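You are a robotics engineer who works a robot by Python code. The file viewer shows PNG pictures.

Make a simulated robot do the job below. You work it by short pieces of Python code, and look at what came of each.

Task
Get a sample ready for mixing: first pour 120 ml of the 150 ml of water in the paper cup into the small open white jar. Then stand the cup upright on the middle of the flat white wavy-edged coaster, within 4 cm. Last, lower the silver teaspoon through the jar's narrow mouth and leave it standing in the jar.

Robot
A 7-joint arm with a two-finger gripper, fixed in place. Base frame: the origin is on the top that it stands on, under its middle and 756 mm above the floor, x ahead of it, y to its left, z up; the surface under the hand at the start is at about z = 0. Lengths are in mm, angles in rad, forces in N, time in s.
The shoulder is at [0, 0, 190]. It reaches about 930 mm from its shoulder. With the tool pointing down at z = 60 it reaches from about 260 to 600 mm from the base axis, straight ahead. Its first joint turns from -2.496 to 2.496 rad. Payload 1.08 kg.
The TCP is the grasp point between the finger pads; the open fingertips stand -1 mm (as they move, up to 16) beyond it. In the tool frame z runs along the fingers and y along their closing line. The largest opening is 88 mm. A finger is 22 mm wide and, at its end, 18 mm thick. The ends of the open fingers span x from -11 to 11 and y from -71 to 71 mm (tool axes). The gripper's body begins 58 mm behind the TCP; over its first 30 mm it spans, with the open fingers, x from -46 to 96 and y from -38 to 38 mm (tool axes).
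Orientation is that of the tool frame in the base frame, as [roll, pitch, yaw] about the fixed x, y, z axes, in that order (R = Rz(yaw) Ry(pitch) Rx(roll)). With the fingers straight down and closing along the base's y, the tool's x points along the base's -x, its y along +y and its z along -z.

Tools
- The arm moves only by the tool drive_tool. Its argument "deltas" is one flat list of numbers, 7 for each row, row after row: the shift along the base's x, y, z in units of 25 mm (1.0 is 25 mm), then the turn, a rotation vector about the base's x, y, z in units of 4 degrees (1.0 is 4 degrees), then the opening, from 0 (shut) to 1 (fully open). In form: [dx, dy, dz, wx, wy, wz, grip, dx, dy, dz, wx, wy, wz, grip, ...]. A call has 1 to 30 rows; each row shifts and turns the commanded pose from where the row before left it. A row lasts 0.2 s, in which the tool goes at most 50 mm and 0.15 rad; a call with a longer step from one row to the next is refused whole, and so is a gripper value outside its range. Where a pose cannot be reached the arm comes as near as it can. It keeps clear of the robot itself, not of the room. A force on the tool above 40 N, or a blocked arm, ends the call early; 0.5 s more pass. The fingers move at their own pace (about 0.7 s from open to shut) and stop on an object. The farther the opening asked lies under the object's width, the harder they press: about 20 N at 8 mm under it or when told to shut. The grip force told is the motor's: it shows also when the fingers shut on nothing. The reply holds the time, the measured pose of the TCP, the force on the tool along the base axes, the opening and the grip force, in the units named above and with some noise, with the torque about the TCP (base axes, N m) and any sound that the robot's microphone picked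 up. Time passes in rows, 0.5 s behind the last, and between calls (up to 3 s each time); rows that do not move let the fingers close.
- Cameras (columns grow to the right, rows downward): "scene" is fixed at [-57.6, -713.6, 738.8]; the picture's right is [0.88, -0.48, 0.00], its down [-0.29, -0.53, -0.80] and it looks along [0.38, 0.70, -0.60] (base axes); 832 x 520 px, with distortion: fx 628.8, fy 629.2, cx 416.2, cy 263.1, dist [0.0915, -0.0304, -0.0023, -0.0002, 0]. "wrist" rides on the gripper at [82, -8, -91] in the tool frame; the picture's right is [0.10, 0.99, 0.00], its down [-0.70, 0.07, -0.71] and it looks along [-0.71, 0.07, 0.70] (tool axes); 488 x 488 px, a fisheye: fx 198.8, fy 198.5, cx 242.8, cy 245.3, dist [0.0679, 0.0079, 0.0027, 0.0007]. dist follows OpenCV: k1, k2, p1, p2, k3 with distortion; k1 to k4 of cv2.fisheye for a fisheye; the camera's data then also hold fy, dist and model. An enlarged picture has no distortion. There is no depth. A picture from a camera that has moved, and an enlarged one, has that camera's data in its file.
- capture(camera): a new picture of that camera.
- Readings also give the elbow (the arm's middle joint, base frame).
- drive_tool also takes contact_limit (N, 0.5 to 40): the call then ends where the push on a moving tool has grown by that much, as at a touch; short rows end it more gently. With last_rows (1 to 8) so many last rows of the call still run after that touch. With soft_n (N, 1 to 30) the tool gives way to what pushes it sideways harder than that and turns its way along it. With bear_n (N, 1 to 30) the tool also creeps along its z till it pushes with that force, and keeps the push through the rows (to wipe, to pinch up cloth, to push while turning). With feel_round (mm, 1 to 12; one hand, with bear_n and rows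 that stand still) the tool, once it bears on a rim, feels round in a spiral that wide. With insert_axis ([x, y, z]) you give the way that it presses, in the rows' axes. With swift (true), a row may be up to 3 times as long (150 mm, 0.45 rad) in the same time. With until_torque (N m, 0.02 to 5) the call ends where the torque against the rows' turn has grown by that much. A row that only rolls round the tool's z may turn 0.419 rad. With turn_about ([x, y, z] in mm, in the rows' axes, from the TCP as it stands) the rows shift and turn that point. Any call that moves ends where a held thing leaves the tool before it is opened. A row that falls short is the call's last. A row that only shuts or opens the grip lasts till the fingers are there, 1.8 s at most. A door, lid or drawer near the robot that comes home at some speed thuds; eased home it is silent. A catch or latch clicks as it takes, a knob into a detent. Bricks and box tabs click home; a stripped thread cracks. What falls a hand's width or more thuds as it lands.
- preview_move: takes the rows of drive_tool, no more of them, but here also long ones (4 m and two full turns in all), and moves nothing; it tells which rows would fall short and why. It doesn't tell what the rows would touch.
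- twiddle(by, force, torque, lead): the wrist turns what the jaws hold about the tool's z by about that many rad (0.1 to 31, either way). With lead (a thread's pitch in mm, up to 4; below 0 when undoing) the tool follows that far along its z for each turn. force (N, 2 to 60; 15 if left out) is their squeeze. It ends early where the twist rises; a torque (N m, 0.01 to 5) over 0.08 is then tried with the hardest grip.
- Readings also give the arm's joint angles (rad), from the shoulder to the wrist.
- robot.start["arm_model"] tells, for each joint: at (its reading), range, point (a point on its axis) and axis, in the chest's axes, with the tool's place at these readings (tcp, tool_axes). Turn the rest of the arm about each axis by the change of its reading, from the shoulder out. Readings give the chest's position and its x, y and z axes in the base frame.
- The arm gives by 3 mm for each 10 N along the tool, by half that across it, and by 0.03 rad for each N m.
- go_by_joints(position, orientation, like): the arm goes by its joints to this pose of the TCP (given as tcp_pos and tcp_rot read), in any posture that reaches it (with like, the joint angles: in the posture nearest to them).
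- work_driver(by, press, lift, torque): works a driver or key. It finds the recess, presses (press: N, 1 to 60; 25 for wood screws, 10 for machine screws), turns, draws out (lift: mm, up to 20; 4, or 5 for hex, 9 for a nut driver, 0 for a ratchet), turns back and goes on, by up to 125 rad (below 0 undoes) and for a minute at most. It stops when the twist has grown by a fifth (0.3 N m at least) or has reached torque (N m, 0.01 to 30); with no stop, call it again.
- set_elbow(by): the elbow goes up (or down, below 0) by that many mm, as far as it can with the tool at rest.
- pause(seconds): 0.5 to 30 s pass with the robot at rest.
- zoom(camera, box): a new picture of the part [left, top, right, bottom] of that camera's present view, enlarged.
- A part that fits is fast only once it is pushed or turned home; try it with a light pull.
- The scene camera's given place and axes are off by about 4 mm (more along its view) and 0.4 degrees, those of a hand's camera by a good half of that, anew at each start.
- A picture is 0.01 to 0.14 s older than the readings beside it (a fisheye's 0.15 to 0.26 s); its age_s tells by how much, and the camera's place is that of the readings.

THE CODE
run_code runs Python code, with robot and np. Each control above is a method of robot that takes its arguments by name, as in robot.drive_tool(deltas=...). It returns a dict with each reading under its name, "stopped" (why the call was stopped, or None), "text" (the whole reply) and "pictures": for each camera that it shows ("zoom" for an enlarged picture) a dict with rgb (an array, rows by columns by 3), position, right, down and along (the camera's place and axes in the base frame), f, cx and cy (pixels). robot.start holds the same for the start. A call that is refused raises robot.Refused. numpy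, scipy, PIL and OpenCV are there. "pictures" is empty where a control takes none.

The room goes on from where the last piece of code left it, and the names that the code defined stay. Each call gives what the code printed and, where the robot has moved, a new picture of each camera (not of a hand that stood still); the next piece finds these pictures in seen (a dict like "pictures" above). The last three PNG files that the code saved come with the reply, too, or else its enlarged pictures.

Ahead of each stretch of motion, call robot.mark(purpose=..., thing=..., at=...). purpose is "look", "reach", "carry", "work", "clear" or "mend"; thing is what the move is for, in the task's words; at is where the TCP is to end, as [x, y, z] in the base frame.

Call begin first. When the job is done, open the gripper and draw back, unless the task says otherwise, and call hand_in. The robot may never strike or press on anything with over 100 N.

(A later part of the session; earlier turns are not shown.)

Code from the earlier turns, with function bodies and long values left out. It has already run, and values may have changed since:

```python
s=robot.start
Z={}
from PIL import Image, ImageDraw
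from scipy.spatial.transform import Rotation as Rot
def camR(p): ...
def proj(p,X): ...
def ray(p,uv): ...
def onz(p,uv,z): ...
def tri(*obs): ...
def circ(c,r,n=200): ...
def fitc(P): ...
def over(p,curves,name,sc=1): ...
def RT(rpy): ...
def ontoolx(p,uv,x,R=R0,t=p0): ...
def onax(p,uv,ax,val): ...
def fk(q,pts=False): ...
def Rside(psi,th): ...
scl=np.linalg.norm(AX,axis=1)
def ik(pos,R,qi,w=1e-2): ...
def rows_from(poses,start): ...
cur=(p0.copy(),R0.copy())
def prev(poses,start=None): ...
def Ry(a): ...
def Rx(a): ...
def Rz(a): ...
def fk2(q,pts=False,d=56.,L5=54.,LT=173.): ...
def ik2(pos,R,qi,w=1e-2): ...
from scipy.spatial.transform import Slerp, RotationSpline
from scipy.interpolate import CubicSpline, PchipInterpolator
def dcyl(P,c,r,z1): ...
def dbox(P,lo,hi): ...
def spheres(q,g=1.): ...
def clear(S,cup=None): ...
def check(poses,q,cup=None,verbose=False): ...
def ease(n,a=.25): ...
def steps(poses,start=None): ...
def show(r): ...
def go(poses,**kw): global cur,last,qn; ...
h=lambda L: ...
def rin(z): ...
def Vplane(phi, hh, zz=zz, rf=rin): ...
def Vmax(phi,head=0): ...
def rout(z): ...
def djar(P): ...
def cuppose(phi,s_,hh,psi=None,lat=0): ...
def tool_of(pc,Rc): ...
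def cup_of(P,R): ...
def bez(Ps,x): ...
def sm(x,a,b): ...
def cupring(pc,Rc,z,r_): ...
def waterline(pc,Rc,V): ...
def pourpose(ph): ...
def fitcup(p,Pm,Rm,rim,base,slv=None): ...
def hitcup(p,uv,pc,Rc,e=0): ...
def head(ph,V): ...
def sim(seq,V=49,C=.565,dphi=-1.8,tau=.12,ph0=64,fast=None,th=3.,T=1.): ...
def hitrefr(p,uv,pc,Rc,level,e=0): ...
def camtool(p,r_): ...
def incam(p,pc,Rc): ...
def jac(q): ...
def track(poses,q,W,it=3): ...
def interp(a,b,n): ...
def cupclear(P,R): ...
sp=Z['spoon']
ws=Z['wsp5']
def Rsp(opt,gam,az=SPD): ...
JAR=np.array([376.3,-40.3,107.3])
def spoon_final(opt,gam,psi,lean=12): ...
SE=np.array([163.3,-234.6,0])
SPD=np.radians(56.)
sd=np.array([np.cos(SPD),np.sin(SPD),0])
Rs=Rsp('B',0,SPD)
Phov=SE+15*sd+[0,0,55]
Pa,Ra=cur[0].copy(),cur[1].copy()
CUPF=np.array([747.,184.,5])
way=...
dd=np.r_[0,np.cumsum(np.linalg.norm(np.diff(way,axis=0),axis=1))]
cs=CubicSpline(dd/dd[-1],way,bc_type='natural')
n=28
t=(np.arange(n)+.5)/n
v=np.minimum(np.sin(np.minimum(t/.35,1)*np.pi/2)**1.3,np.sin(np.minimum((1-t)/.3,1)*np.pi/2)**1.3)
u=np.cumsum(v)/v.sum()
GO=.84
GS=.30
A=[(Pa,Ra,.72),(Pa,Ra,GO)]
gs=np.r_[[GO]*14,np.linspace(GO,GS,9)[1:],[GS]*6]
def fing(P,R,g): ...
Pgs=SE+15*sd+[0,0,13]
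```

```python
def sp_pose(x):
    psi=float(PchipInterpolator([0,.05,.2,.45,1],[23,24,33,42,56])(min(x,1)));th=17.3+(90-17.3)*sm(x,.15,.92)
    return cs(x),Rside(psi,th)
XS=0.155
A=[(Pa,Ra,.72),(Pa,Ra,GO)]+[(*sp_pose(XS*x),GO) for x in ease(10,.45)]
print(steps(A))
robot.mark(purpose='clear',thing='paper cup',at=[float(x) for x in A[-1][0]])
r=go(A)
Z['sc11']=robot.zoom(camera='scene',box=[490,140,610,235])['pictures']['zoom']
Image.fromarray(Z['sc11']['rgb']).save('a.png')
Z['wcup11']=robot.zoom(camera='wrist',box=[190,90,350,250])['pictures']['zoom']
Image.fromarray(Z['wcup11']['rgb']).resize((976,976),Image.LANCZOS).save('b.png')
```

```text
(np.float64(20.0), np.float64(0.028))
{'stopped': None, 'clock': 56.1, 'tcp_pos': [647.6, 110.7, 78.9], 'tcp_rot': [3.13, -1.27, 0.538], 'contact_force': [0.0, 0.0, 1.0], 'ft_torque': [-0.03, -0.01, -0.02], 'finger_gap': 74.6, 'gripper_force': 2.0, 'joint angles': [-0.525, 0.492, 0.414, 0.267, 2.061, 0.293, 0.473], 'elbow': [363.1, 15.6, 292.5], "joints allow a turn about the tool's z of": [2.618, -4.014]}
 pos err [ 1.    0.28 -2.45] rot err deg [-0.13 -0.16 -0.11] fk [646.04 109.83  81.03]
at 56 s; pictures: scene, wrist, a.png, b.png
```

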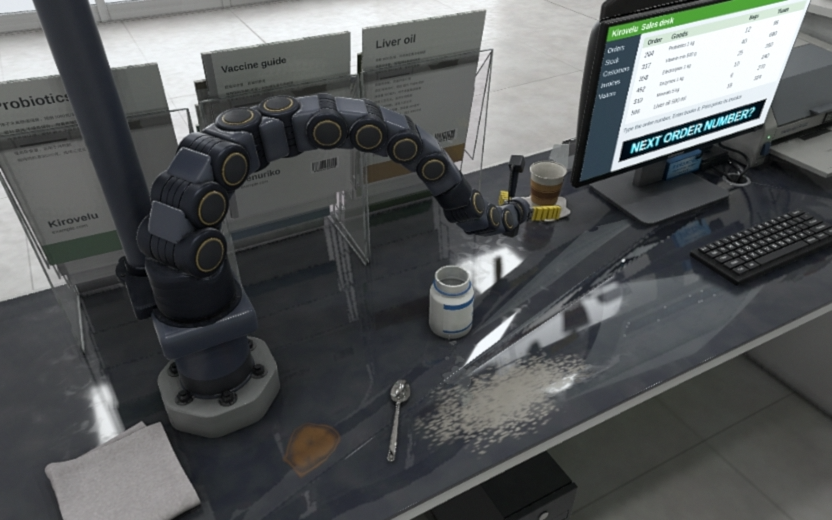

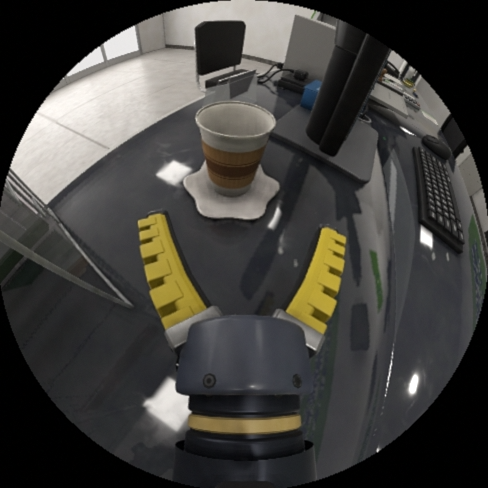

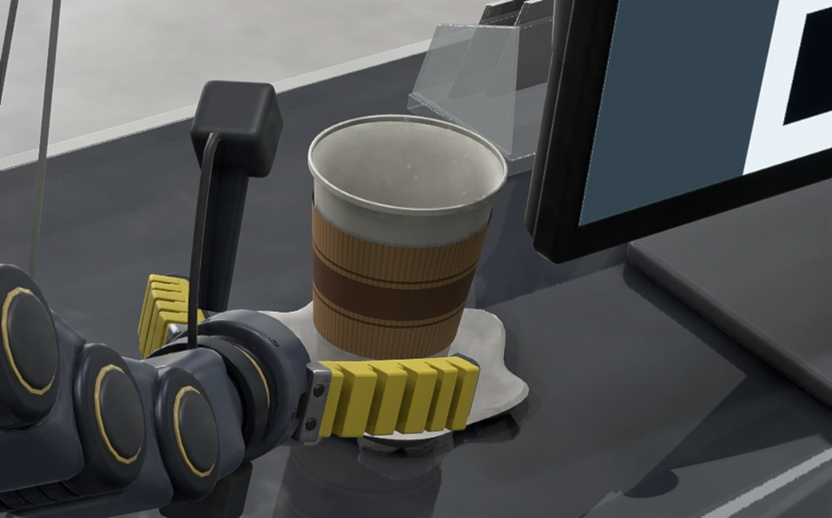

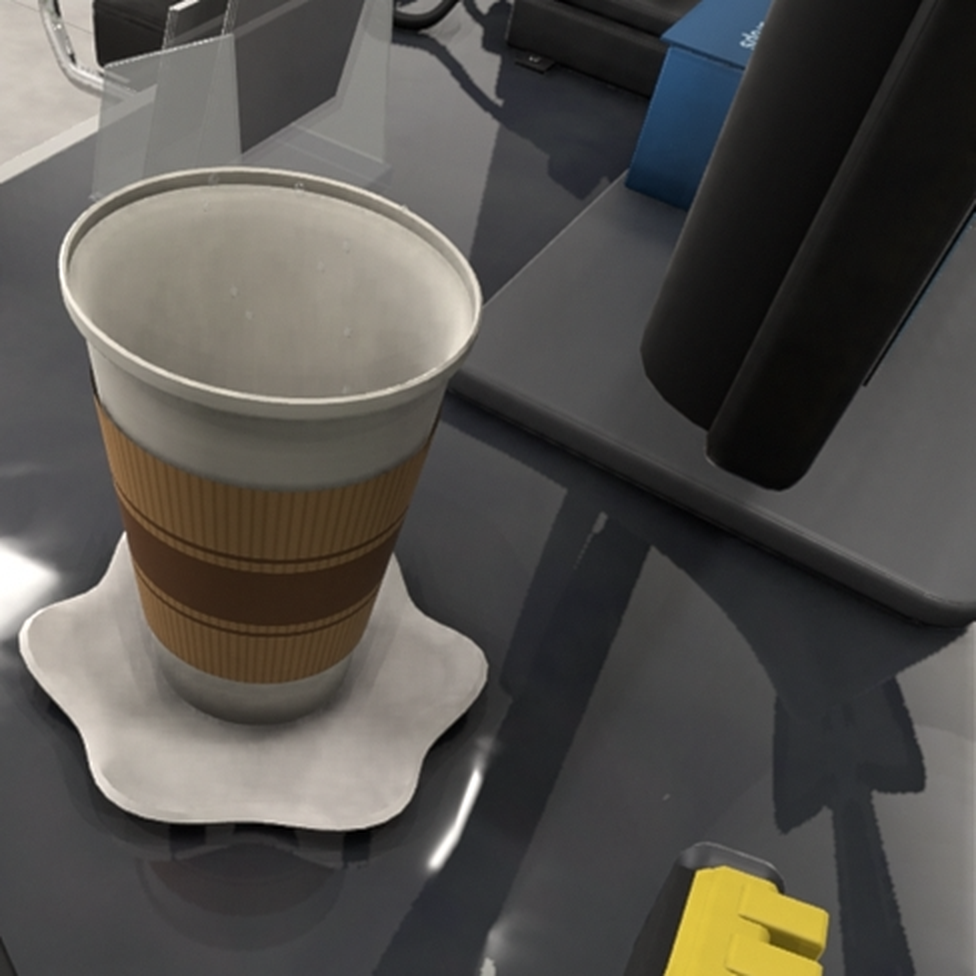

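```python
n=26;u=XS+(1-XS)*ease(n,.3)
gs=np.r_[[GO]*8,np.linspace(GO,GS,11)[1:],[GS]*8]
A=[(*sp_pose(x),g) for x,g in zip(u,gs)]
print(steps(A));ok=True
for W in (np.ones(7),np.sqrt(scl),scl):
    Q=track(A,qn,W);C=[clear(spheres(q,a[2])) for q,a in zip(Q,A)];m={k:round(min(c[k] for c in C)) for k in C[0]};print(m,Q[-1]);ok&=min(m.values())>20
t=prev(A)['text'];print(t)
if ok and t.startswith('every'):
    robot.mark(purpose='reach',thing='silver teaspoon',at=[float(x) for x in Pgs])
    r=go(A)
    Z['ws12']=robot.zoom(camera='wrist',box=[150,110,350,310])['pictures']['zoom']
    Image.fromarray(Z['ws12']['rgb']).resize((976,976),Image.LANCZOS).save('a.png')
    Z['ss12']=robot.zoom(camera='scene',box=[325,355,465,475])['pictures']['zoom']
    Image.fromarray(Z['ss12']['rgb']).save('b.png')
```

```text
(np.float64(35.0), np.float64(0.111))
{'jar': 38, 'stand': 27, 'mon': 57, 'table': 36} [ 0.91  0.24  0.02  0.61  0.59 -0.02  0.64]
{'jar': 38, 'stand': 27, 'mon': 57, 'table': 36} [ 0.91  0.24  0.01  0.61  0.44 -0.01  0.79]
{'jar': 38, 'stand': 27, 'mon': 57, 'table': 36} [ 0.91  0.24  0.    0.61  0.15 -0.01  1.1 ]
every row is in reach
{'stopped': None, 'clock': 61.8, 'tcp_pos': [173.1, -221.2, 53.9], 'tcp_rot': [3.141, 0.001, 0.977], 'contact_force': [0.0, -0.1, -0.5], 'ft_torque': [0.01, -0.01, -0.04], 'finger_gap': 28.2, 'gripper_force': 3.1, 'joint angles': [0.909, 0.241, 0.023, 0.616, 0.592, -0.019, 0.635], 'elbow': [173.5, -232.6, 448.5], "joints allow a turn about the tool's z of": [3.665, -6.109]}
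 pos err [ 1.41  0.96 -1.1 ] rot err deg [-0.07  0.   -0.02] fk [ 172.39 -220.58   54.06]
at 62 s; pictures: scene, wrist, a.png, b.png
```

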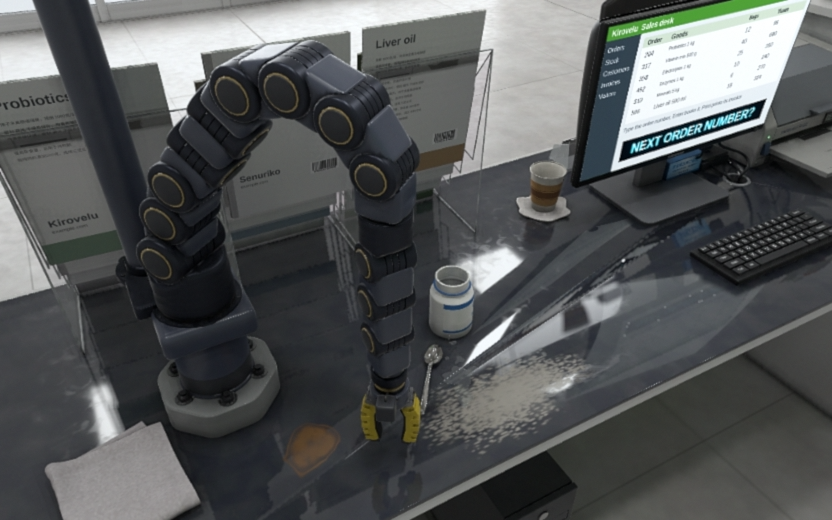

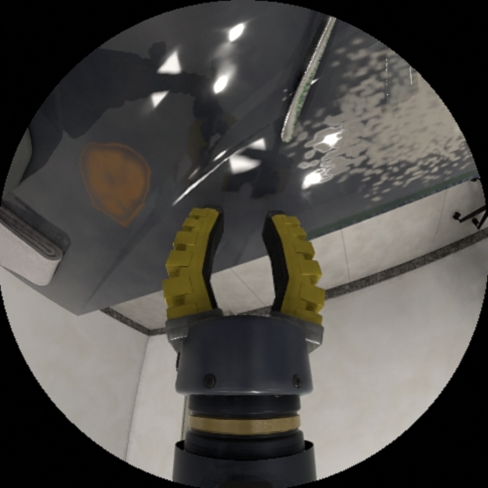

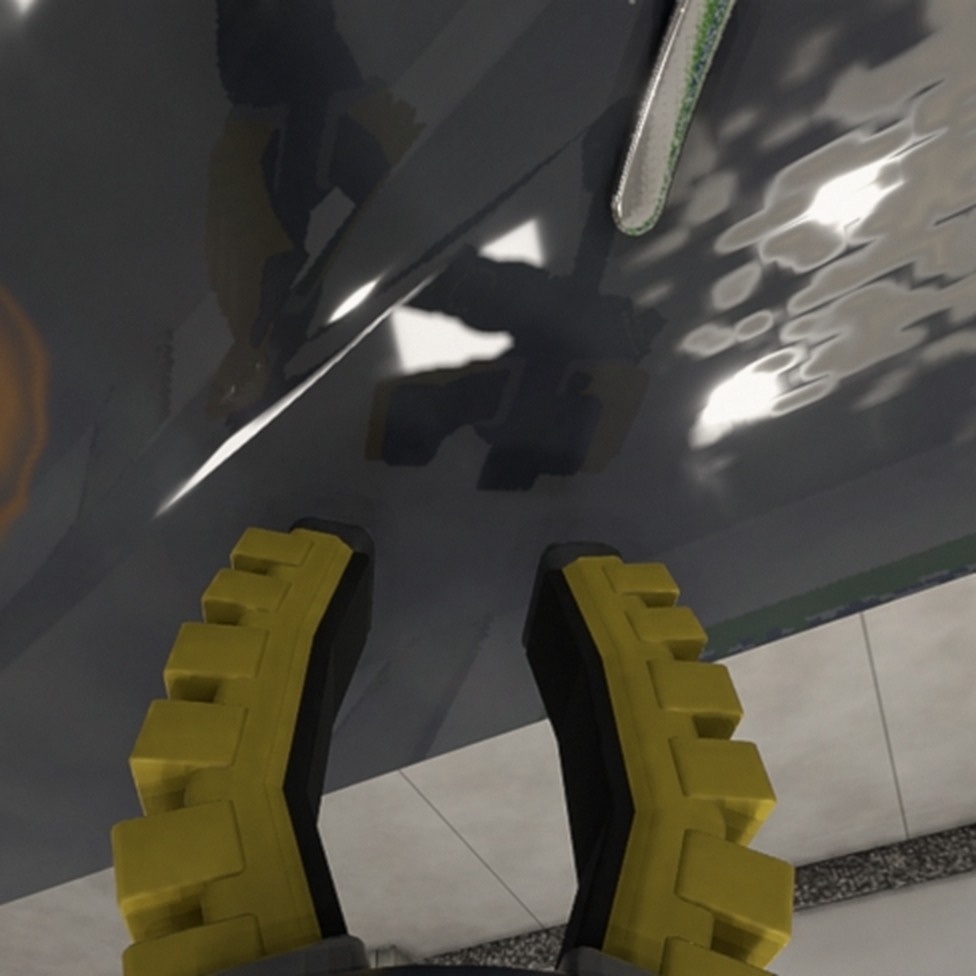

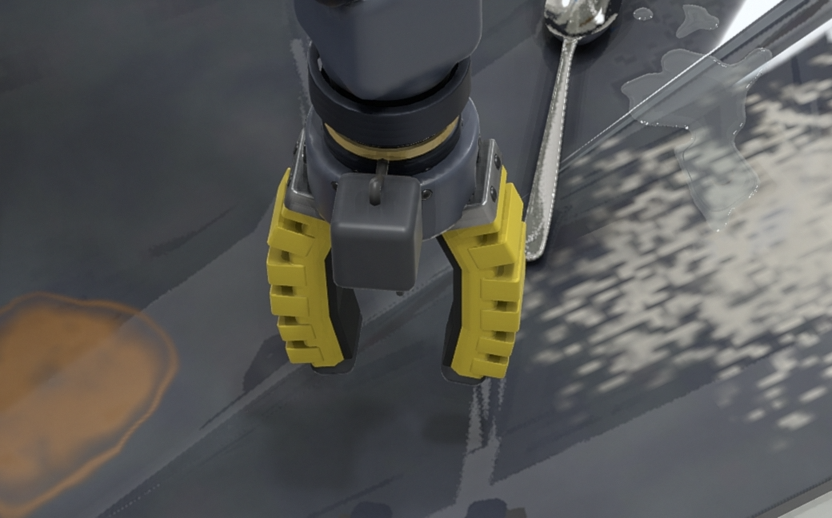

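```python
print(last['text'])
Z['ss13']=robot.zoom(camera='scene',box=[385,330,485,425])['pictures']['zoom']
Image.fromarray(Z['ss13']['rgb']).save('a.png')
Z['ws13']=robot.zoom(camera='wrist',box=[235,5,385,155])['pictures']['zoom']
Image.fromarray(Z['ws13']['rgb']).resize((976,976),Image.LANCZOS).save('b.png')
now=robot.capture(camera='scene')['pictures']['scene']
a=now['rgb'][...,1];b=s['pictures']['scene']['rgb'][...,1]
Image.fromarray(np.dstack([a,b,b])).resize((1664,1040),Image.LANCZOS).save('c.png')
```

```text
clock: 61.8
tcp_pos: [173.1, -221.2, 53.9]
tcp_rot: [3.141, 0.001, 0.977]
contact_force: [0.0, -0.1, -0.5]
ft_torque: [0.01, -0.01, -0.04]
finger_gap: 28.2
gripper_force: 3.1
joint angles: [0.909, 0.241, 0.023, 0.616, 0.592, -0.019, 0.635]
elbow: [173.5, -232.6, 448.5]
joints allow a turn about the tool's z of: [3.665, -6.109]
chest position: [-0.2, -0.1, 274.2]
chest axes: [[1.0, 0.0, 0.0], [0.0, 1.0, 0.0], [0.0, 0.0, 1.0]]
at 62 s; pictures: a.png, b.png, c.png
```

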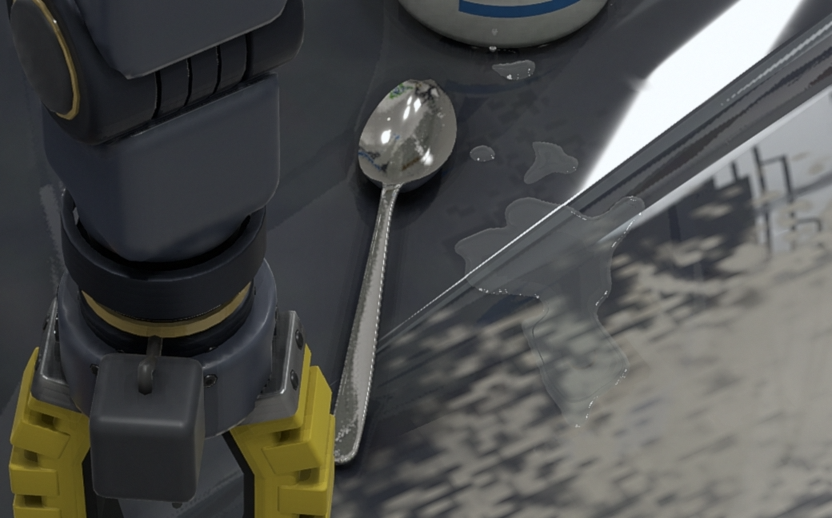

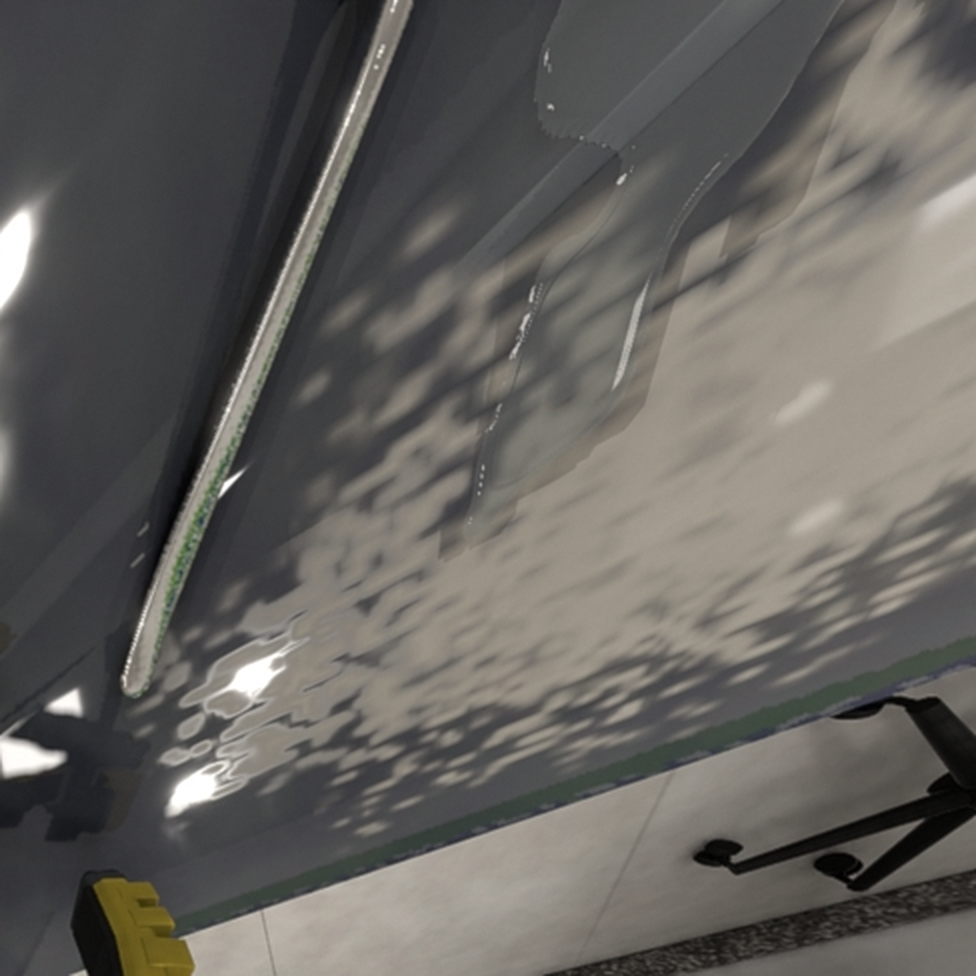

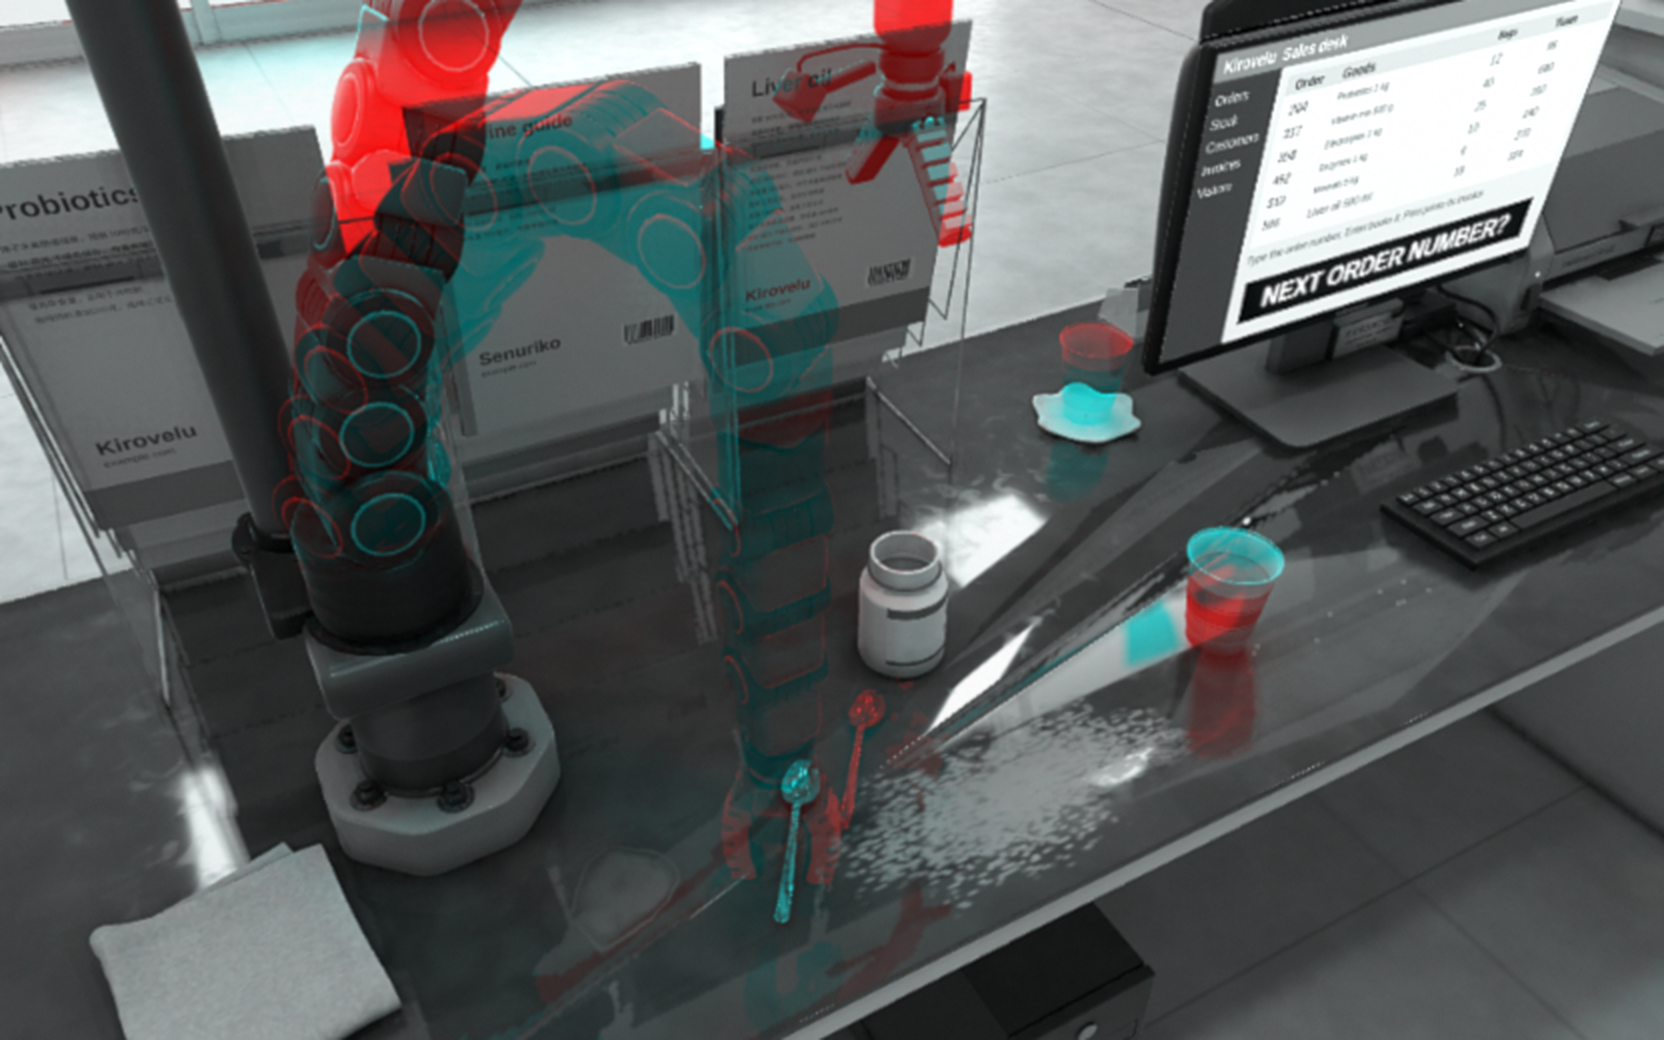

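```python
Pm_,Rm_=np.array(last['tcp_pos']),RT(last['tcp_rot'])
print('end',tri((Z['ws12'],h([(633,235)])[0]),(Z['ss13'],(345,464))),onz(Z['ws12'],h([(633,235)]),2),onz(Z['ss13'],[(345,464)],4.8))
print('scene',onz(Z['ss13'],[(391,187),(423,80)],12),'old',onz(Z['spoon'],[(407,170),(425,52)],12),onz(Z['spoon'],[(367,473)],4.8))
for z in (2,5):
    Lh=onz(Z['ws12'],h([(614,205),(628,145),(650,75),(677,0)]),z);Rh=onz(Z['ws12'],h([(660,215),(682,150),(708,75),(736,0)]),z)
    print(z,np.c_[Lh[:,:2],Rh[:,:2],(Lh+Rh)[:,:2]/2])
print(onz(Z['ws13'],h([(135,680),(200,510),(290,290),(395,10)]),3),onz(Z['ws13'],h([(290,290),(395,10)]),9))
print('L finger',ontoolx(Z['ws12'],h([(296,522),(315,517),(360,527),(372,545),(355,552),(315,635),(285,790),(320,940)]),11,Rm_,Pm_))
print('R finger',ontoolx(Z['ws12'],h([(620,550),(600,541),(555,545),(541,560),(562,572),(603,660),(635,810),(603,945)]),11,Rm_,Pm_))
print('scene L',ontoolx(Z['ss12'],[(312,368),(320,375),(347,373),(354,366),(342,355)],-11,Rm_,Pm_),'scene R',ontoolx(Z['ss12'],[(484,379),(475,386),(448,381),(443,372),(455,366)],-11,Rm_,Pm_))
Z['sf13']=robot.zoom(camera='scene',box=[355,405,430,455])['pictures']['zoom']
Z['wf13']=robot.zoom(camera='wrist',box=[190,185,300,295])['pictures']['zoom']
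Image.fromarray(np.clip(Z['sf13']['rgb']*2.,0,255).astype(np.uint8)).save('a.png')
Image.fromarray(np.clip(Z['wf13']['rgb']*2.,0,255).astype(np.uint8)).resize((976,976),Image.LANCZOS).save('b.png')
```

```text
end (array([ 224.82, -195.12,   20.08]), [np.float64(8.162733942117105), np.float64(8.162733942117084)]) [[ 218.14 -198.48    2.  ]] [[ 239.19 -185.67    4.8 ]]
scene [[ 296.67 -109.1    12.  ]
 [ 326.67  -75.57   12.  ]] old [[ 216.53 -153.85   12.  ]
 [ 241.58 -116.73   12.  ]] [[ 163.49 -233.82    4.8 ]]
2 [[ 216.85 -192.87  222.93 -197.73  219.89 -195.3 ]
 [ 221.47 -186.16  228.58 -190.69  225.02 -188.43]
 [ 227.08 -179.46  234.51 -183.43  230.8  -181.44]
 [ 232.91 -173.22  240.09 -177.04  236.5  -175.13]]
5 [[ 216.7  -191.94  222.65 -196.7   219.68 -194.32]
 [ 221.22 -185.38  228.18 -189.81  224.7  -187.59]
 [ 226.72 -178.82  233.99 -182.7   230.36 -180.76]
 [ 232.43 -172.7   239.45 -176.45  235.94 -174.58]]
[[ 220.02 -194.13    3.  ]
 [ 243.96 -168.27    3.  ]
 [ 264.88 -147.2     3.  ]
 [ 280.61 -129.47    3.  ]] [[ 262.54 -147.27    9.  ]
 [ 277.61 -130.29    9.  ]]
L finger [[ 11.   -25.74  10.21]
 [ 11.   -23.09  11.98]
 [ 11.   -16.07  10.36]
 [ 11.   -13.95   5.99]
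 [ 11.   -16.31   3.89]
 [ 11.   -19.96 -14.76]
 [ 11.   -20.24 -39.67]
 [ 11.   -14.62 -56.46]]
R finger [[ 11.    24.49  10.23]
 [ 11.    21.58  12.21]
 [ 11.    14.15  10.06]
 [ 11.    11.57   5.82]
 [ 11.    14.53   3.26]
 [ 11.    18.09 -15.36]
 [ 11.    18.24 -39.47]
 [ 11.    12.29 -55.6 ]]
scene L [[-11.   -27.01  13.26]
 [-11.   -24.66  16.38]
 [-11.   -16.17  14.35]
 [-11.   -13.87  10.65]
 [-11.   -17.41   5.77]] scene R [[-11.    26.26  11.96]
 [-11.    23.46  15.73]
 [-11.    15.13  14.33]
 [-11.    13.65  10.14]
 [-11.    17.39   6.77]]
at 62 s; pictures: a.png, b.png
```

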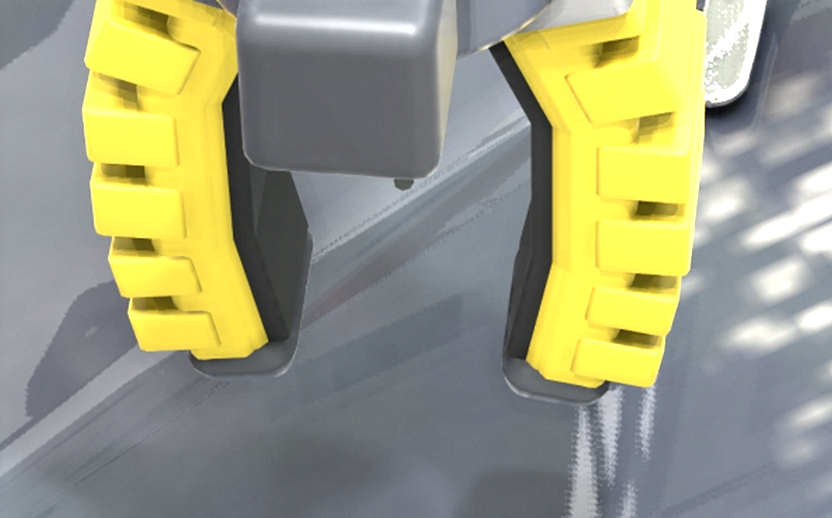

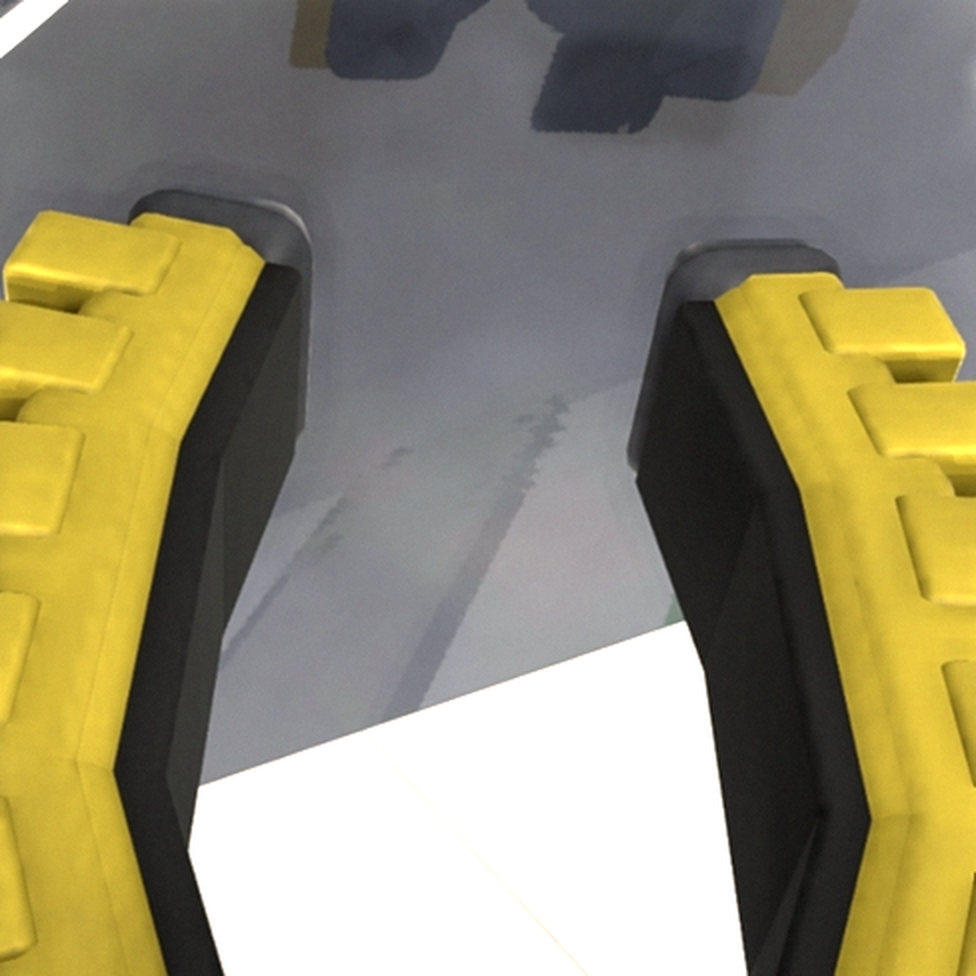

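```python
w=robot.pause(seconds=1.5);show(w)
Z['ss14']=robot.zoom(camera='scene',box=[385,320,505,430])['pictures']['zoom']
Image.fromarray(Z['ss14']['rgb']).save('a.png')
Z['ws14']=robot.zoom(camera='wrist',box=[235,5,385,155])['pictures']['zoom']
Image.fromarray(Z['ws14']['rgb']).resize((976,976),Image.LANCZOS).save('b.png')
```

```text
{'stopped': None, 'clock': 63.4, 'tcp_pos': [173.2, -221.5, 53.9], 'tcp_rot': [3.139, 0.001, 0.977], 'contact_force': [-0.5, 0.6, 0.5], 'mean force': [0.22, 0.13, 0.24], 'ft_torque': [0.03, 0.0, 0.01], 'finger_gap': 28.2, 'gripper_force': 3.8, 'joint angles': [0.909, 0.241, 0.023, 0.616, 0.592, -0.019, 0.635], 'elbow': [173.5, -232.6, 448.5]}
at 63 s; pictures: scene, wrist, a.png, b.png
```

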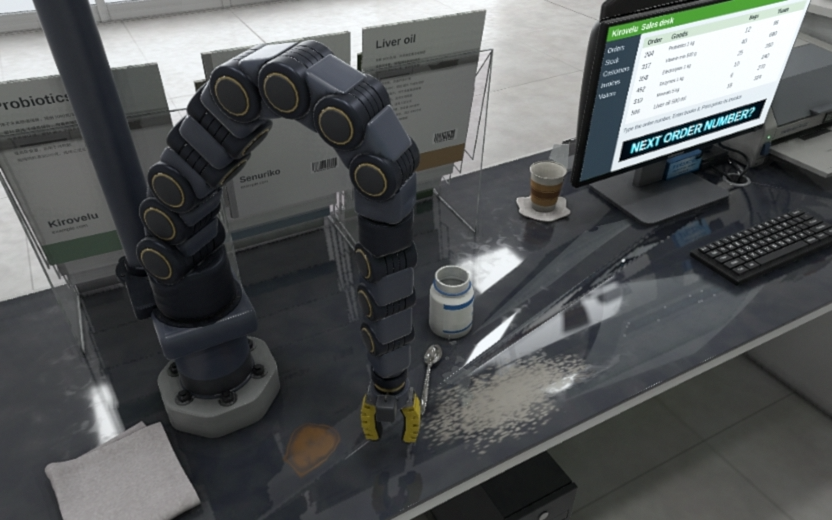

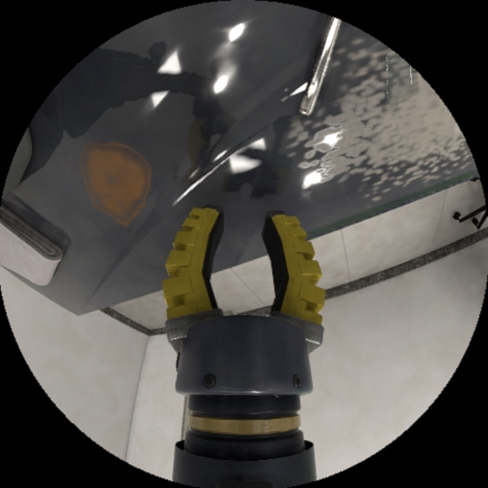

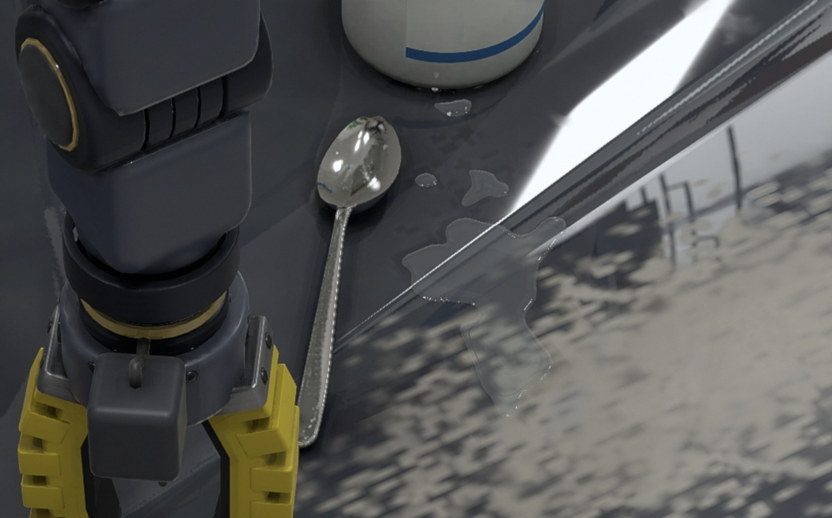

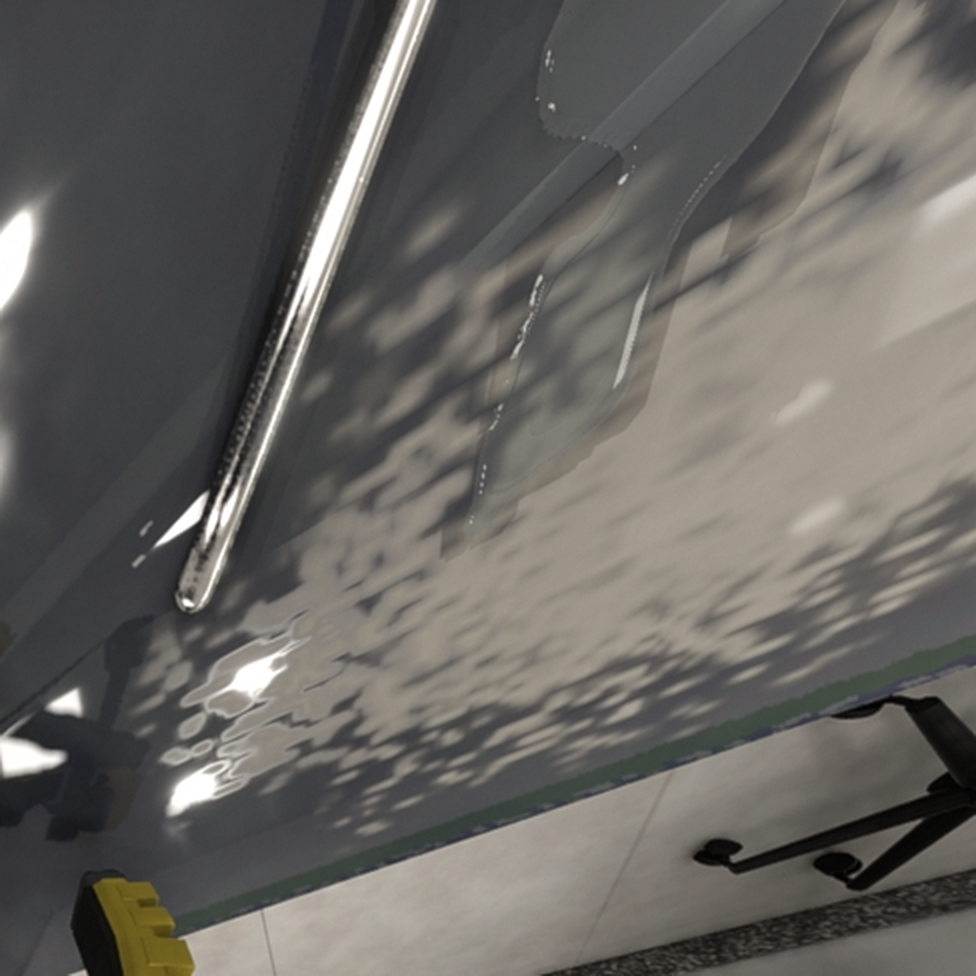

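```python
print('end',tri((Z['ws14'],h([(190,612)])[0]),(Z['ss14'],(307,447))),onz(Z['ws14'],h([(190,612)]),2),onz(Z['ss14'],[(307,447)],4.8))
nt=onz(Z['ss14'],[(345,209),(373,116)],12);print('scene',nt)
Lp=[(176,598),(200,525),(225,450),(262,350),(320,200),(360,90),(398,0)];Rp=[(208,603),(232,535),(262,455),(303,355),(362,205),(402,95),(437,0)]
for z in (2,5,9):
    Lh=onz(Z['ws14'],h(Lp),z);Rh=onz(Z['ws14'],h(Rp),z);M=(Lh+Rh)/2
    print(z,M[:,:2].ravel(),np.degrees(np.arctan2(*(M[-1]-M[0])[1::-1])))
e_=onz(Z['ss14'],[(307,447)],4.8)[0];print(np.degrees(np.arctan2(*(nt[0]-e_)[1::-1])),np.degrees(np.arctan2(*(nt[1]-e_)[1::-1])),np.linalg.norm(nt[1]-e_))
o_=onz(Z['spoon'],[(407,170),(425,52)],12);e0_=onz(Z['spoon'],[(367,473)],4.8)[0];print('old',np.degrees(np.arctan2(*(o_[0]-e0_)[1::-1])),np.linalg.norm(o_[1]-e0_))
```

```text
end (array([ 238.02, -185.69,    5.52]), [np.float64(0.9832327711931549), np.float64(0.983232771193119)]) [[ 237.73 -186.35    2.  ]] [[ 239.34 -185.2     4.8 ]]
scene [[ 296.08 -108.76   12.  ]
 [ 326.32  -75.02   12.  ]]
2 [ 238.76 -184.23  246.86 -173.71  254.55 -164.07  263.38 -154.1   273.83 -142.3   279.56 -135.17  284.03 -130.25] 50.01116451736604
5 [ 238.15 -183.48  246.08 -173.18  253.61 -163.75  262.25 -153.99  272.49 -142.44  278.09 -135.46  282.47 -130.64] 50.01116451736604
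9 [ 237.34 -182.49  245.04 -172.49  252.36 -163.32  260.75 -153.84  270.69 -142.63  276.14 -135.85  280.39 -131.16] 50.011164517366055
53.41414743674726 51.71130839898766 140.55568766316193
old 56.44574484428868 140.92481450279732
at 63 s; pictures: none, as the robot has not moved
```

```python
SE=np.array([238.4,-186.2,0]);SPD=np.radians(52.3);sd=np.array([np.cos(SPD),np.sin(SPD),0]);SG=22.
Rs0=cur[1].copy();Rs=Rsp('B',0,SPD);Pgs=SE+SG*sd+[0,0,15];Ph=Pgs+[-1,-.7,19]
Pa=cur[0].copy();sl=Slerp([0,1],Rot.from_matrix([Rs0,Rs]));GS2=.2
u=ease(11,.45)
A=[(bez([Pa,Pa+(Ph-Pa)*[.5,.5,0],Ph+[-4,-3,12],Ph],x),sl(min(x,1)).as_matrix(),g) for x,g in zip(u,[GS]*3+[.25]+[GS2]*7)]
print(steps(A))
robot.mark(purpose='reach',thing='silver teaspoon',at=[float(x) for x in Pgs])
r=go(A+[A[-1]])
Z['ws15']=robot.zoom(camera='wrist',box=[170,110,320,260])['pictures']['zoom']
Image.fromarray(np.clip(Z['ws15']['rgb']*1.5,0,255).astype(np.uint8)).resize((976,976),Image.LANCZOS).save('a.png')
Z['ss15']=robot.zoom(camera='scene',box=[388,372,468,427])['pictures']['zoom']
Image.fromarray(np.clip(Z['ss15']['rgb']*1.7,0,255).astype(np.uint8)).save('b.png')
```

```text
(np.float64(18.0), np.float64(0.01))
{'stopped': None, 'clock': 65.8, 'tcp_pos': [250.0, -168.6, 32.4], 'tcp_rot': [-3.139, 0.001, 0.916], 'contact_force': [-0.7, -0.1, 0.1], 'ft_torque': [0.04, 0.03, 0.01], 'finger_gap': 19.5, 'gripper_force': 3.7, 'joint angles': [0.59, 0.276, 0.01, 0.583, 0.794, -0.007, 0.827], 'elbow': [251.3, -169.5, 429.2], "joints allow a turn about the tool's z of": [3.316, -6.283]}
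 pos err [-0.85  0.89 -1.6 ] rot err deg [0.05 0.15 0.18] fk [ 249.41 -168.06   33.02]
at 66 s; pictures: scene, wrist, a.png, b.png
```

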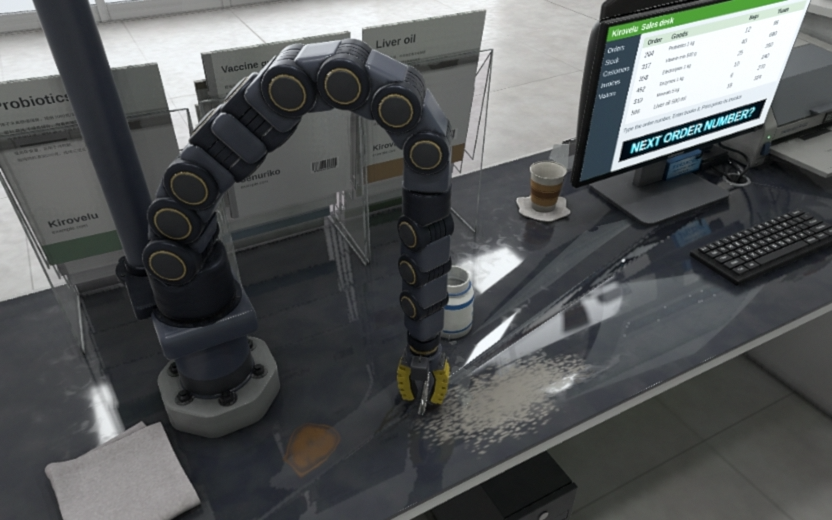

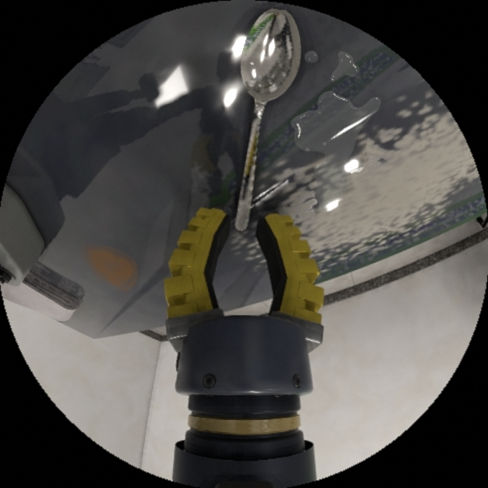

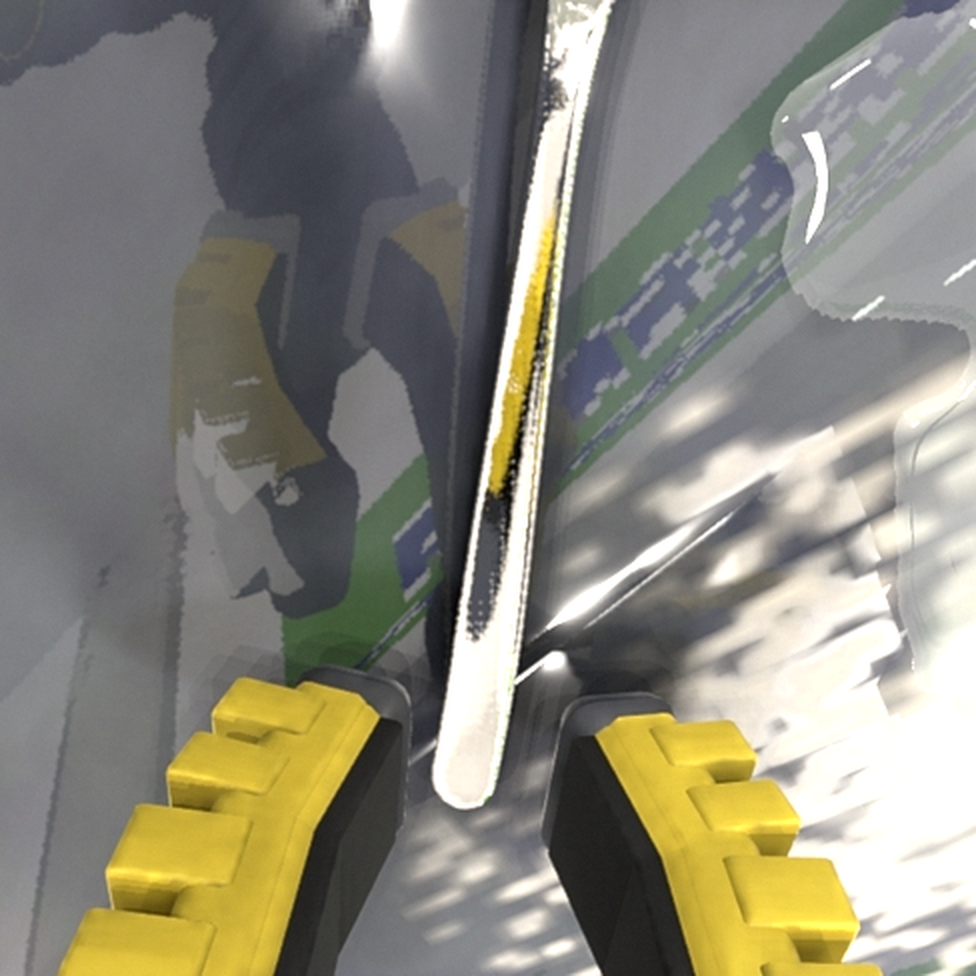

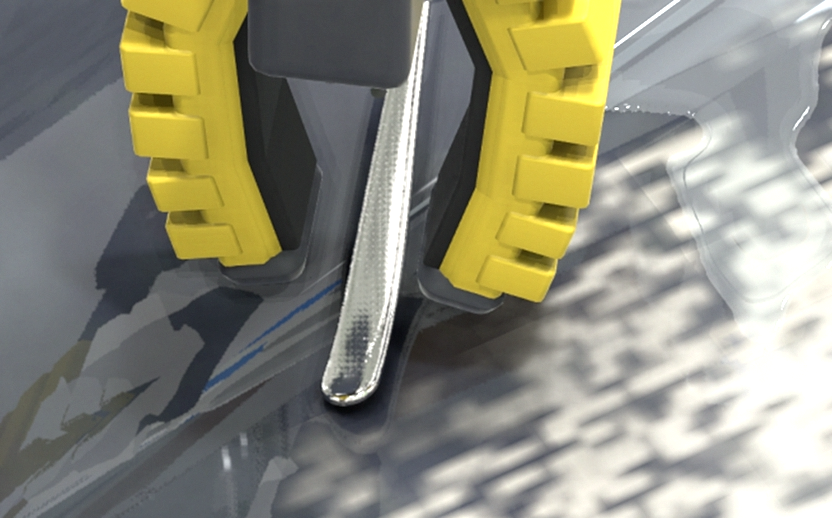

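```python
Pm_,Rm_=np.array(r['tcp_pos']),RT(r['tcp_rot']);p=Z['ws15']
T=lambda X:(np.atleast_2d(X)-Pm_)@Rm_
Lp=[(433,775),(450,660),(470,520),(495,370),(522,220),(545,80)];Rp=[(497,782),(520,665),(538,525),(553,375),(575,225),(595,82)]
for z in (3,8):
    Lh=T(onz(p,h(Lp),z));Rh=T(onz(p,h(Rp),z));print(z,np.c_[(Lh+Rh)/2,Rh[:,1]-Lh[:,1]].T)
print('end',T(onz(p,h([(463,808)]),2.5)),tri((p,h([(463,808)])[0]),(Z['ws14'],h([(190,612)])[0])),tri((p,h([(463,808)])[0]),(Z['ss15'],(345,406))))
print('tips',ontoolx(p,h([(330,668),(395,680),(411,705),(660,697),(575,700),(560,722)]),11,Rm_,Pm_))
print('scene tips',ontoolx(Z['ss15'],[(221,272),(232,283),(295,279),(304,270),(419,284),(427,297),(487,313),(502,305)],-11,Rm_,Pm_))
# handle height from two wrist views: distance of ws14 centreline to the plane of ws15 centreline
M15=(np.array(Lp)+np.array(Rp))/2;d=ray(p,h(M15));nrm=np.linalg.svd(d)[2][-1]
L4=[(176,598),(200,525),(225,450),(262,350),(320,200),(360,90),(398,0)];R4=[(208,603),(232,535),(262,455),(303,355),(362,205),(402,95),(437,0)]
for pp,MM in [(Z['ws14'],(np.array(L4)+np.array(R4))/2)]:
    d=ray(pp,h(MM));t=((p['position']-pp['position'])@nrm)/(d@nrm);X=pp['position']+d*t[:,None];print(np.c_[(X-SE)@sd,X[:,2]].T)
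Z['wb15']=robot.zoom(camera='wrist',box=[215,2,335,122])['pictures']['zoom']
Image.fromarray(Z['wb15']['rgb']).resize((976,976),Image.LANCZOS).save('a.png')
```

```text
3 [[-17.69   2.23  21.93  39.18  53.5   64.9 ]
 [ -0.42   0.3    0.41   0.47   0.96   1.21]
 [ 29.42  29.4   29.38  29.36  29.34  29.33]
 [  9.35   9.27   8.13   6.29   5.26   4.56]]
8 [[-13.59   5.51  24.4   40.95  54.68  65.62]
 [ -0.8   -0.11  -0.     0.06   0.53   0.76]
 [ 24.42  24.39  24.38  24.36  24.34  24.33]
 [  8.97   8.89   7.8    6.04   5.05   4.37]]
end [[-23.78  -0.15  29.92]] (array([ 236.89, -185.22,    5.67]), [np.float64(0.19779509327476036), np.float64(0.19779509327477413)]) (array([ 236.81, -185.18,    5.51]), [np.float64(0.09390866949436123), np.float64(0.09390866949438521)])
tips [[ 11.   -18.58  12.23]
 [ 11.   -11.12  10.95]
 [ 11.    -9.13   6.43]
 [ 11.    19.63  12.01]
 [ 11.     9.49   9.99]
 [ 11.     7.49   5.55]]
scene tips [[-11.   -21.25  11.44]
 [-11.   -19.54  13.67]
 [-11.    -9.66  10.92]
 [-11.    -8.26   8.59]
 [-11.     9.64   8.51]
 [-11.    10.92  11.28]
 [-11.    20.29  13.24]
 [-11.    22.56  10.97]]
[[ 2.07 15.   27.04 39.43 53.41 61.87 67.32]
 [ 6.02  5.04  5.17  8.19 11.6  11.78 13.51]]
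at 66 s; pictures: a.png
```

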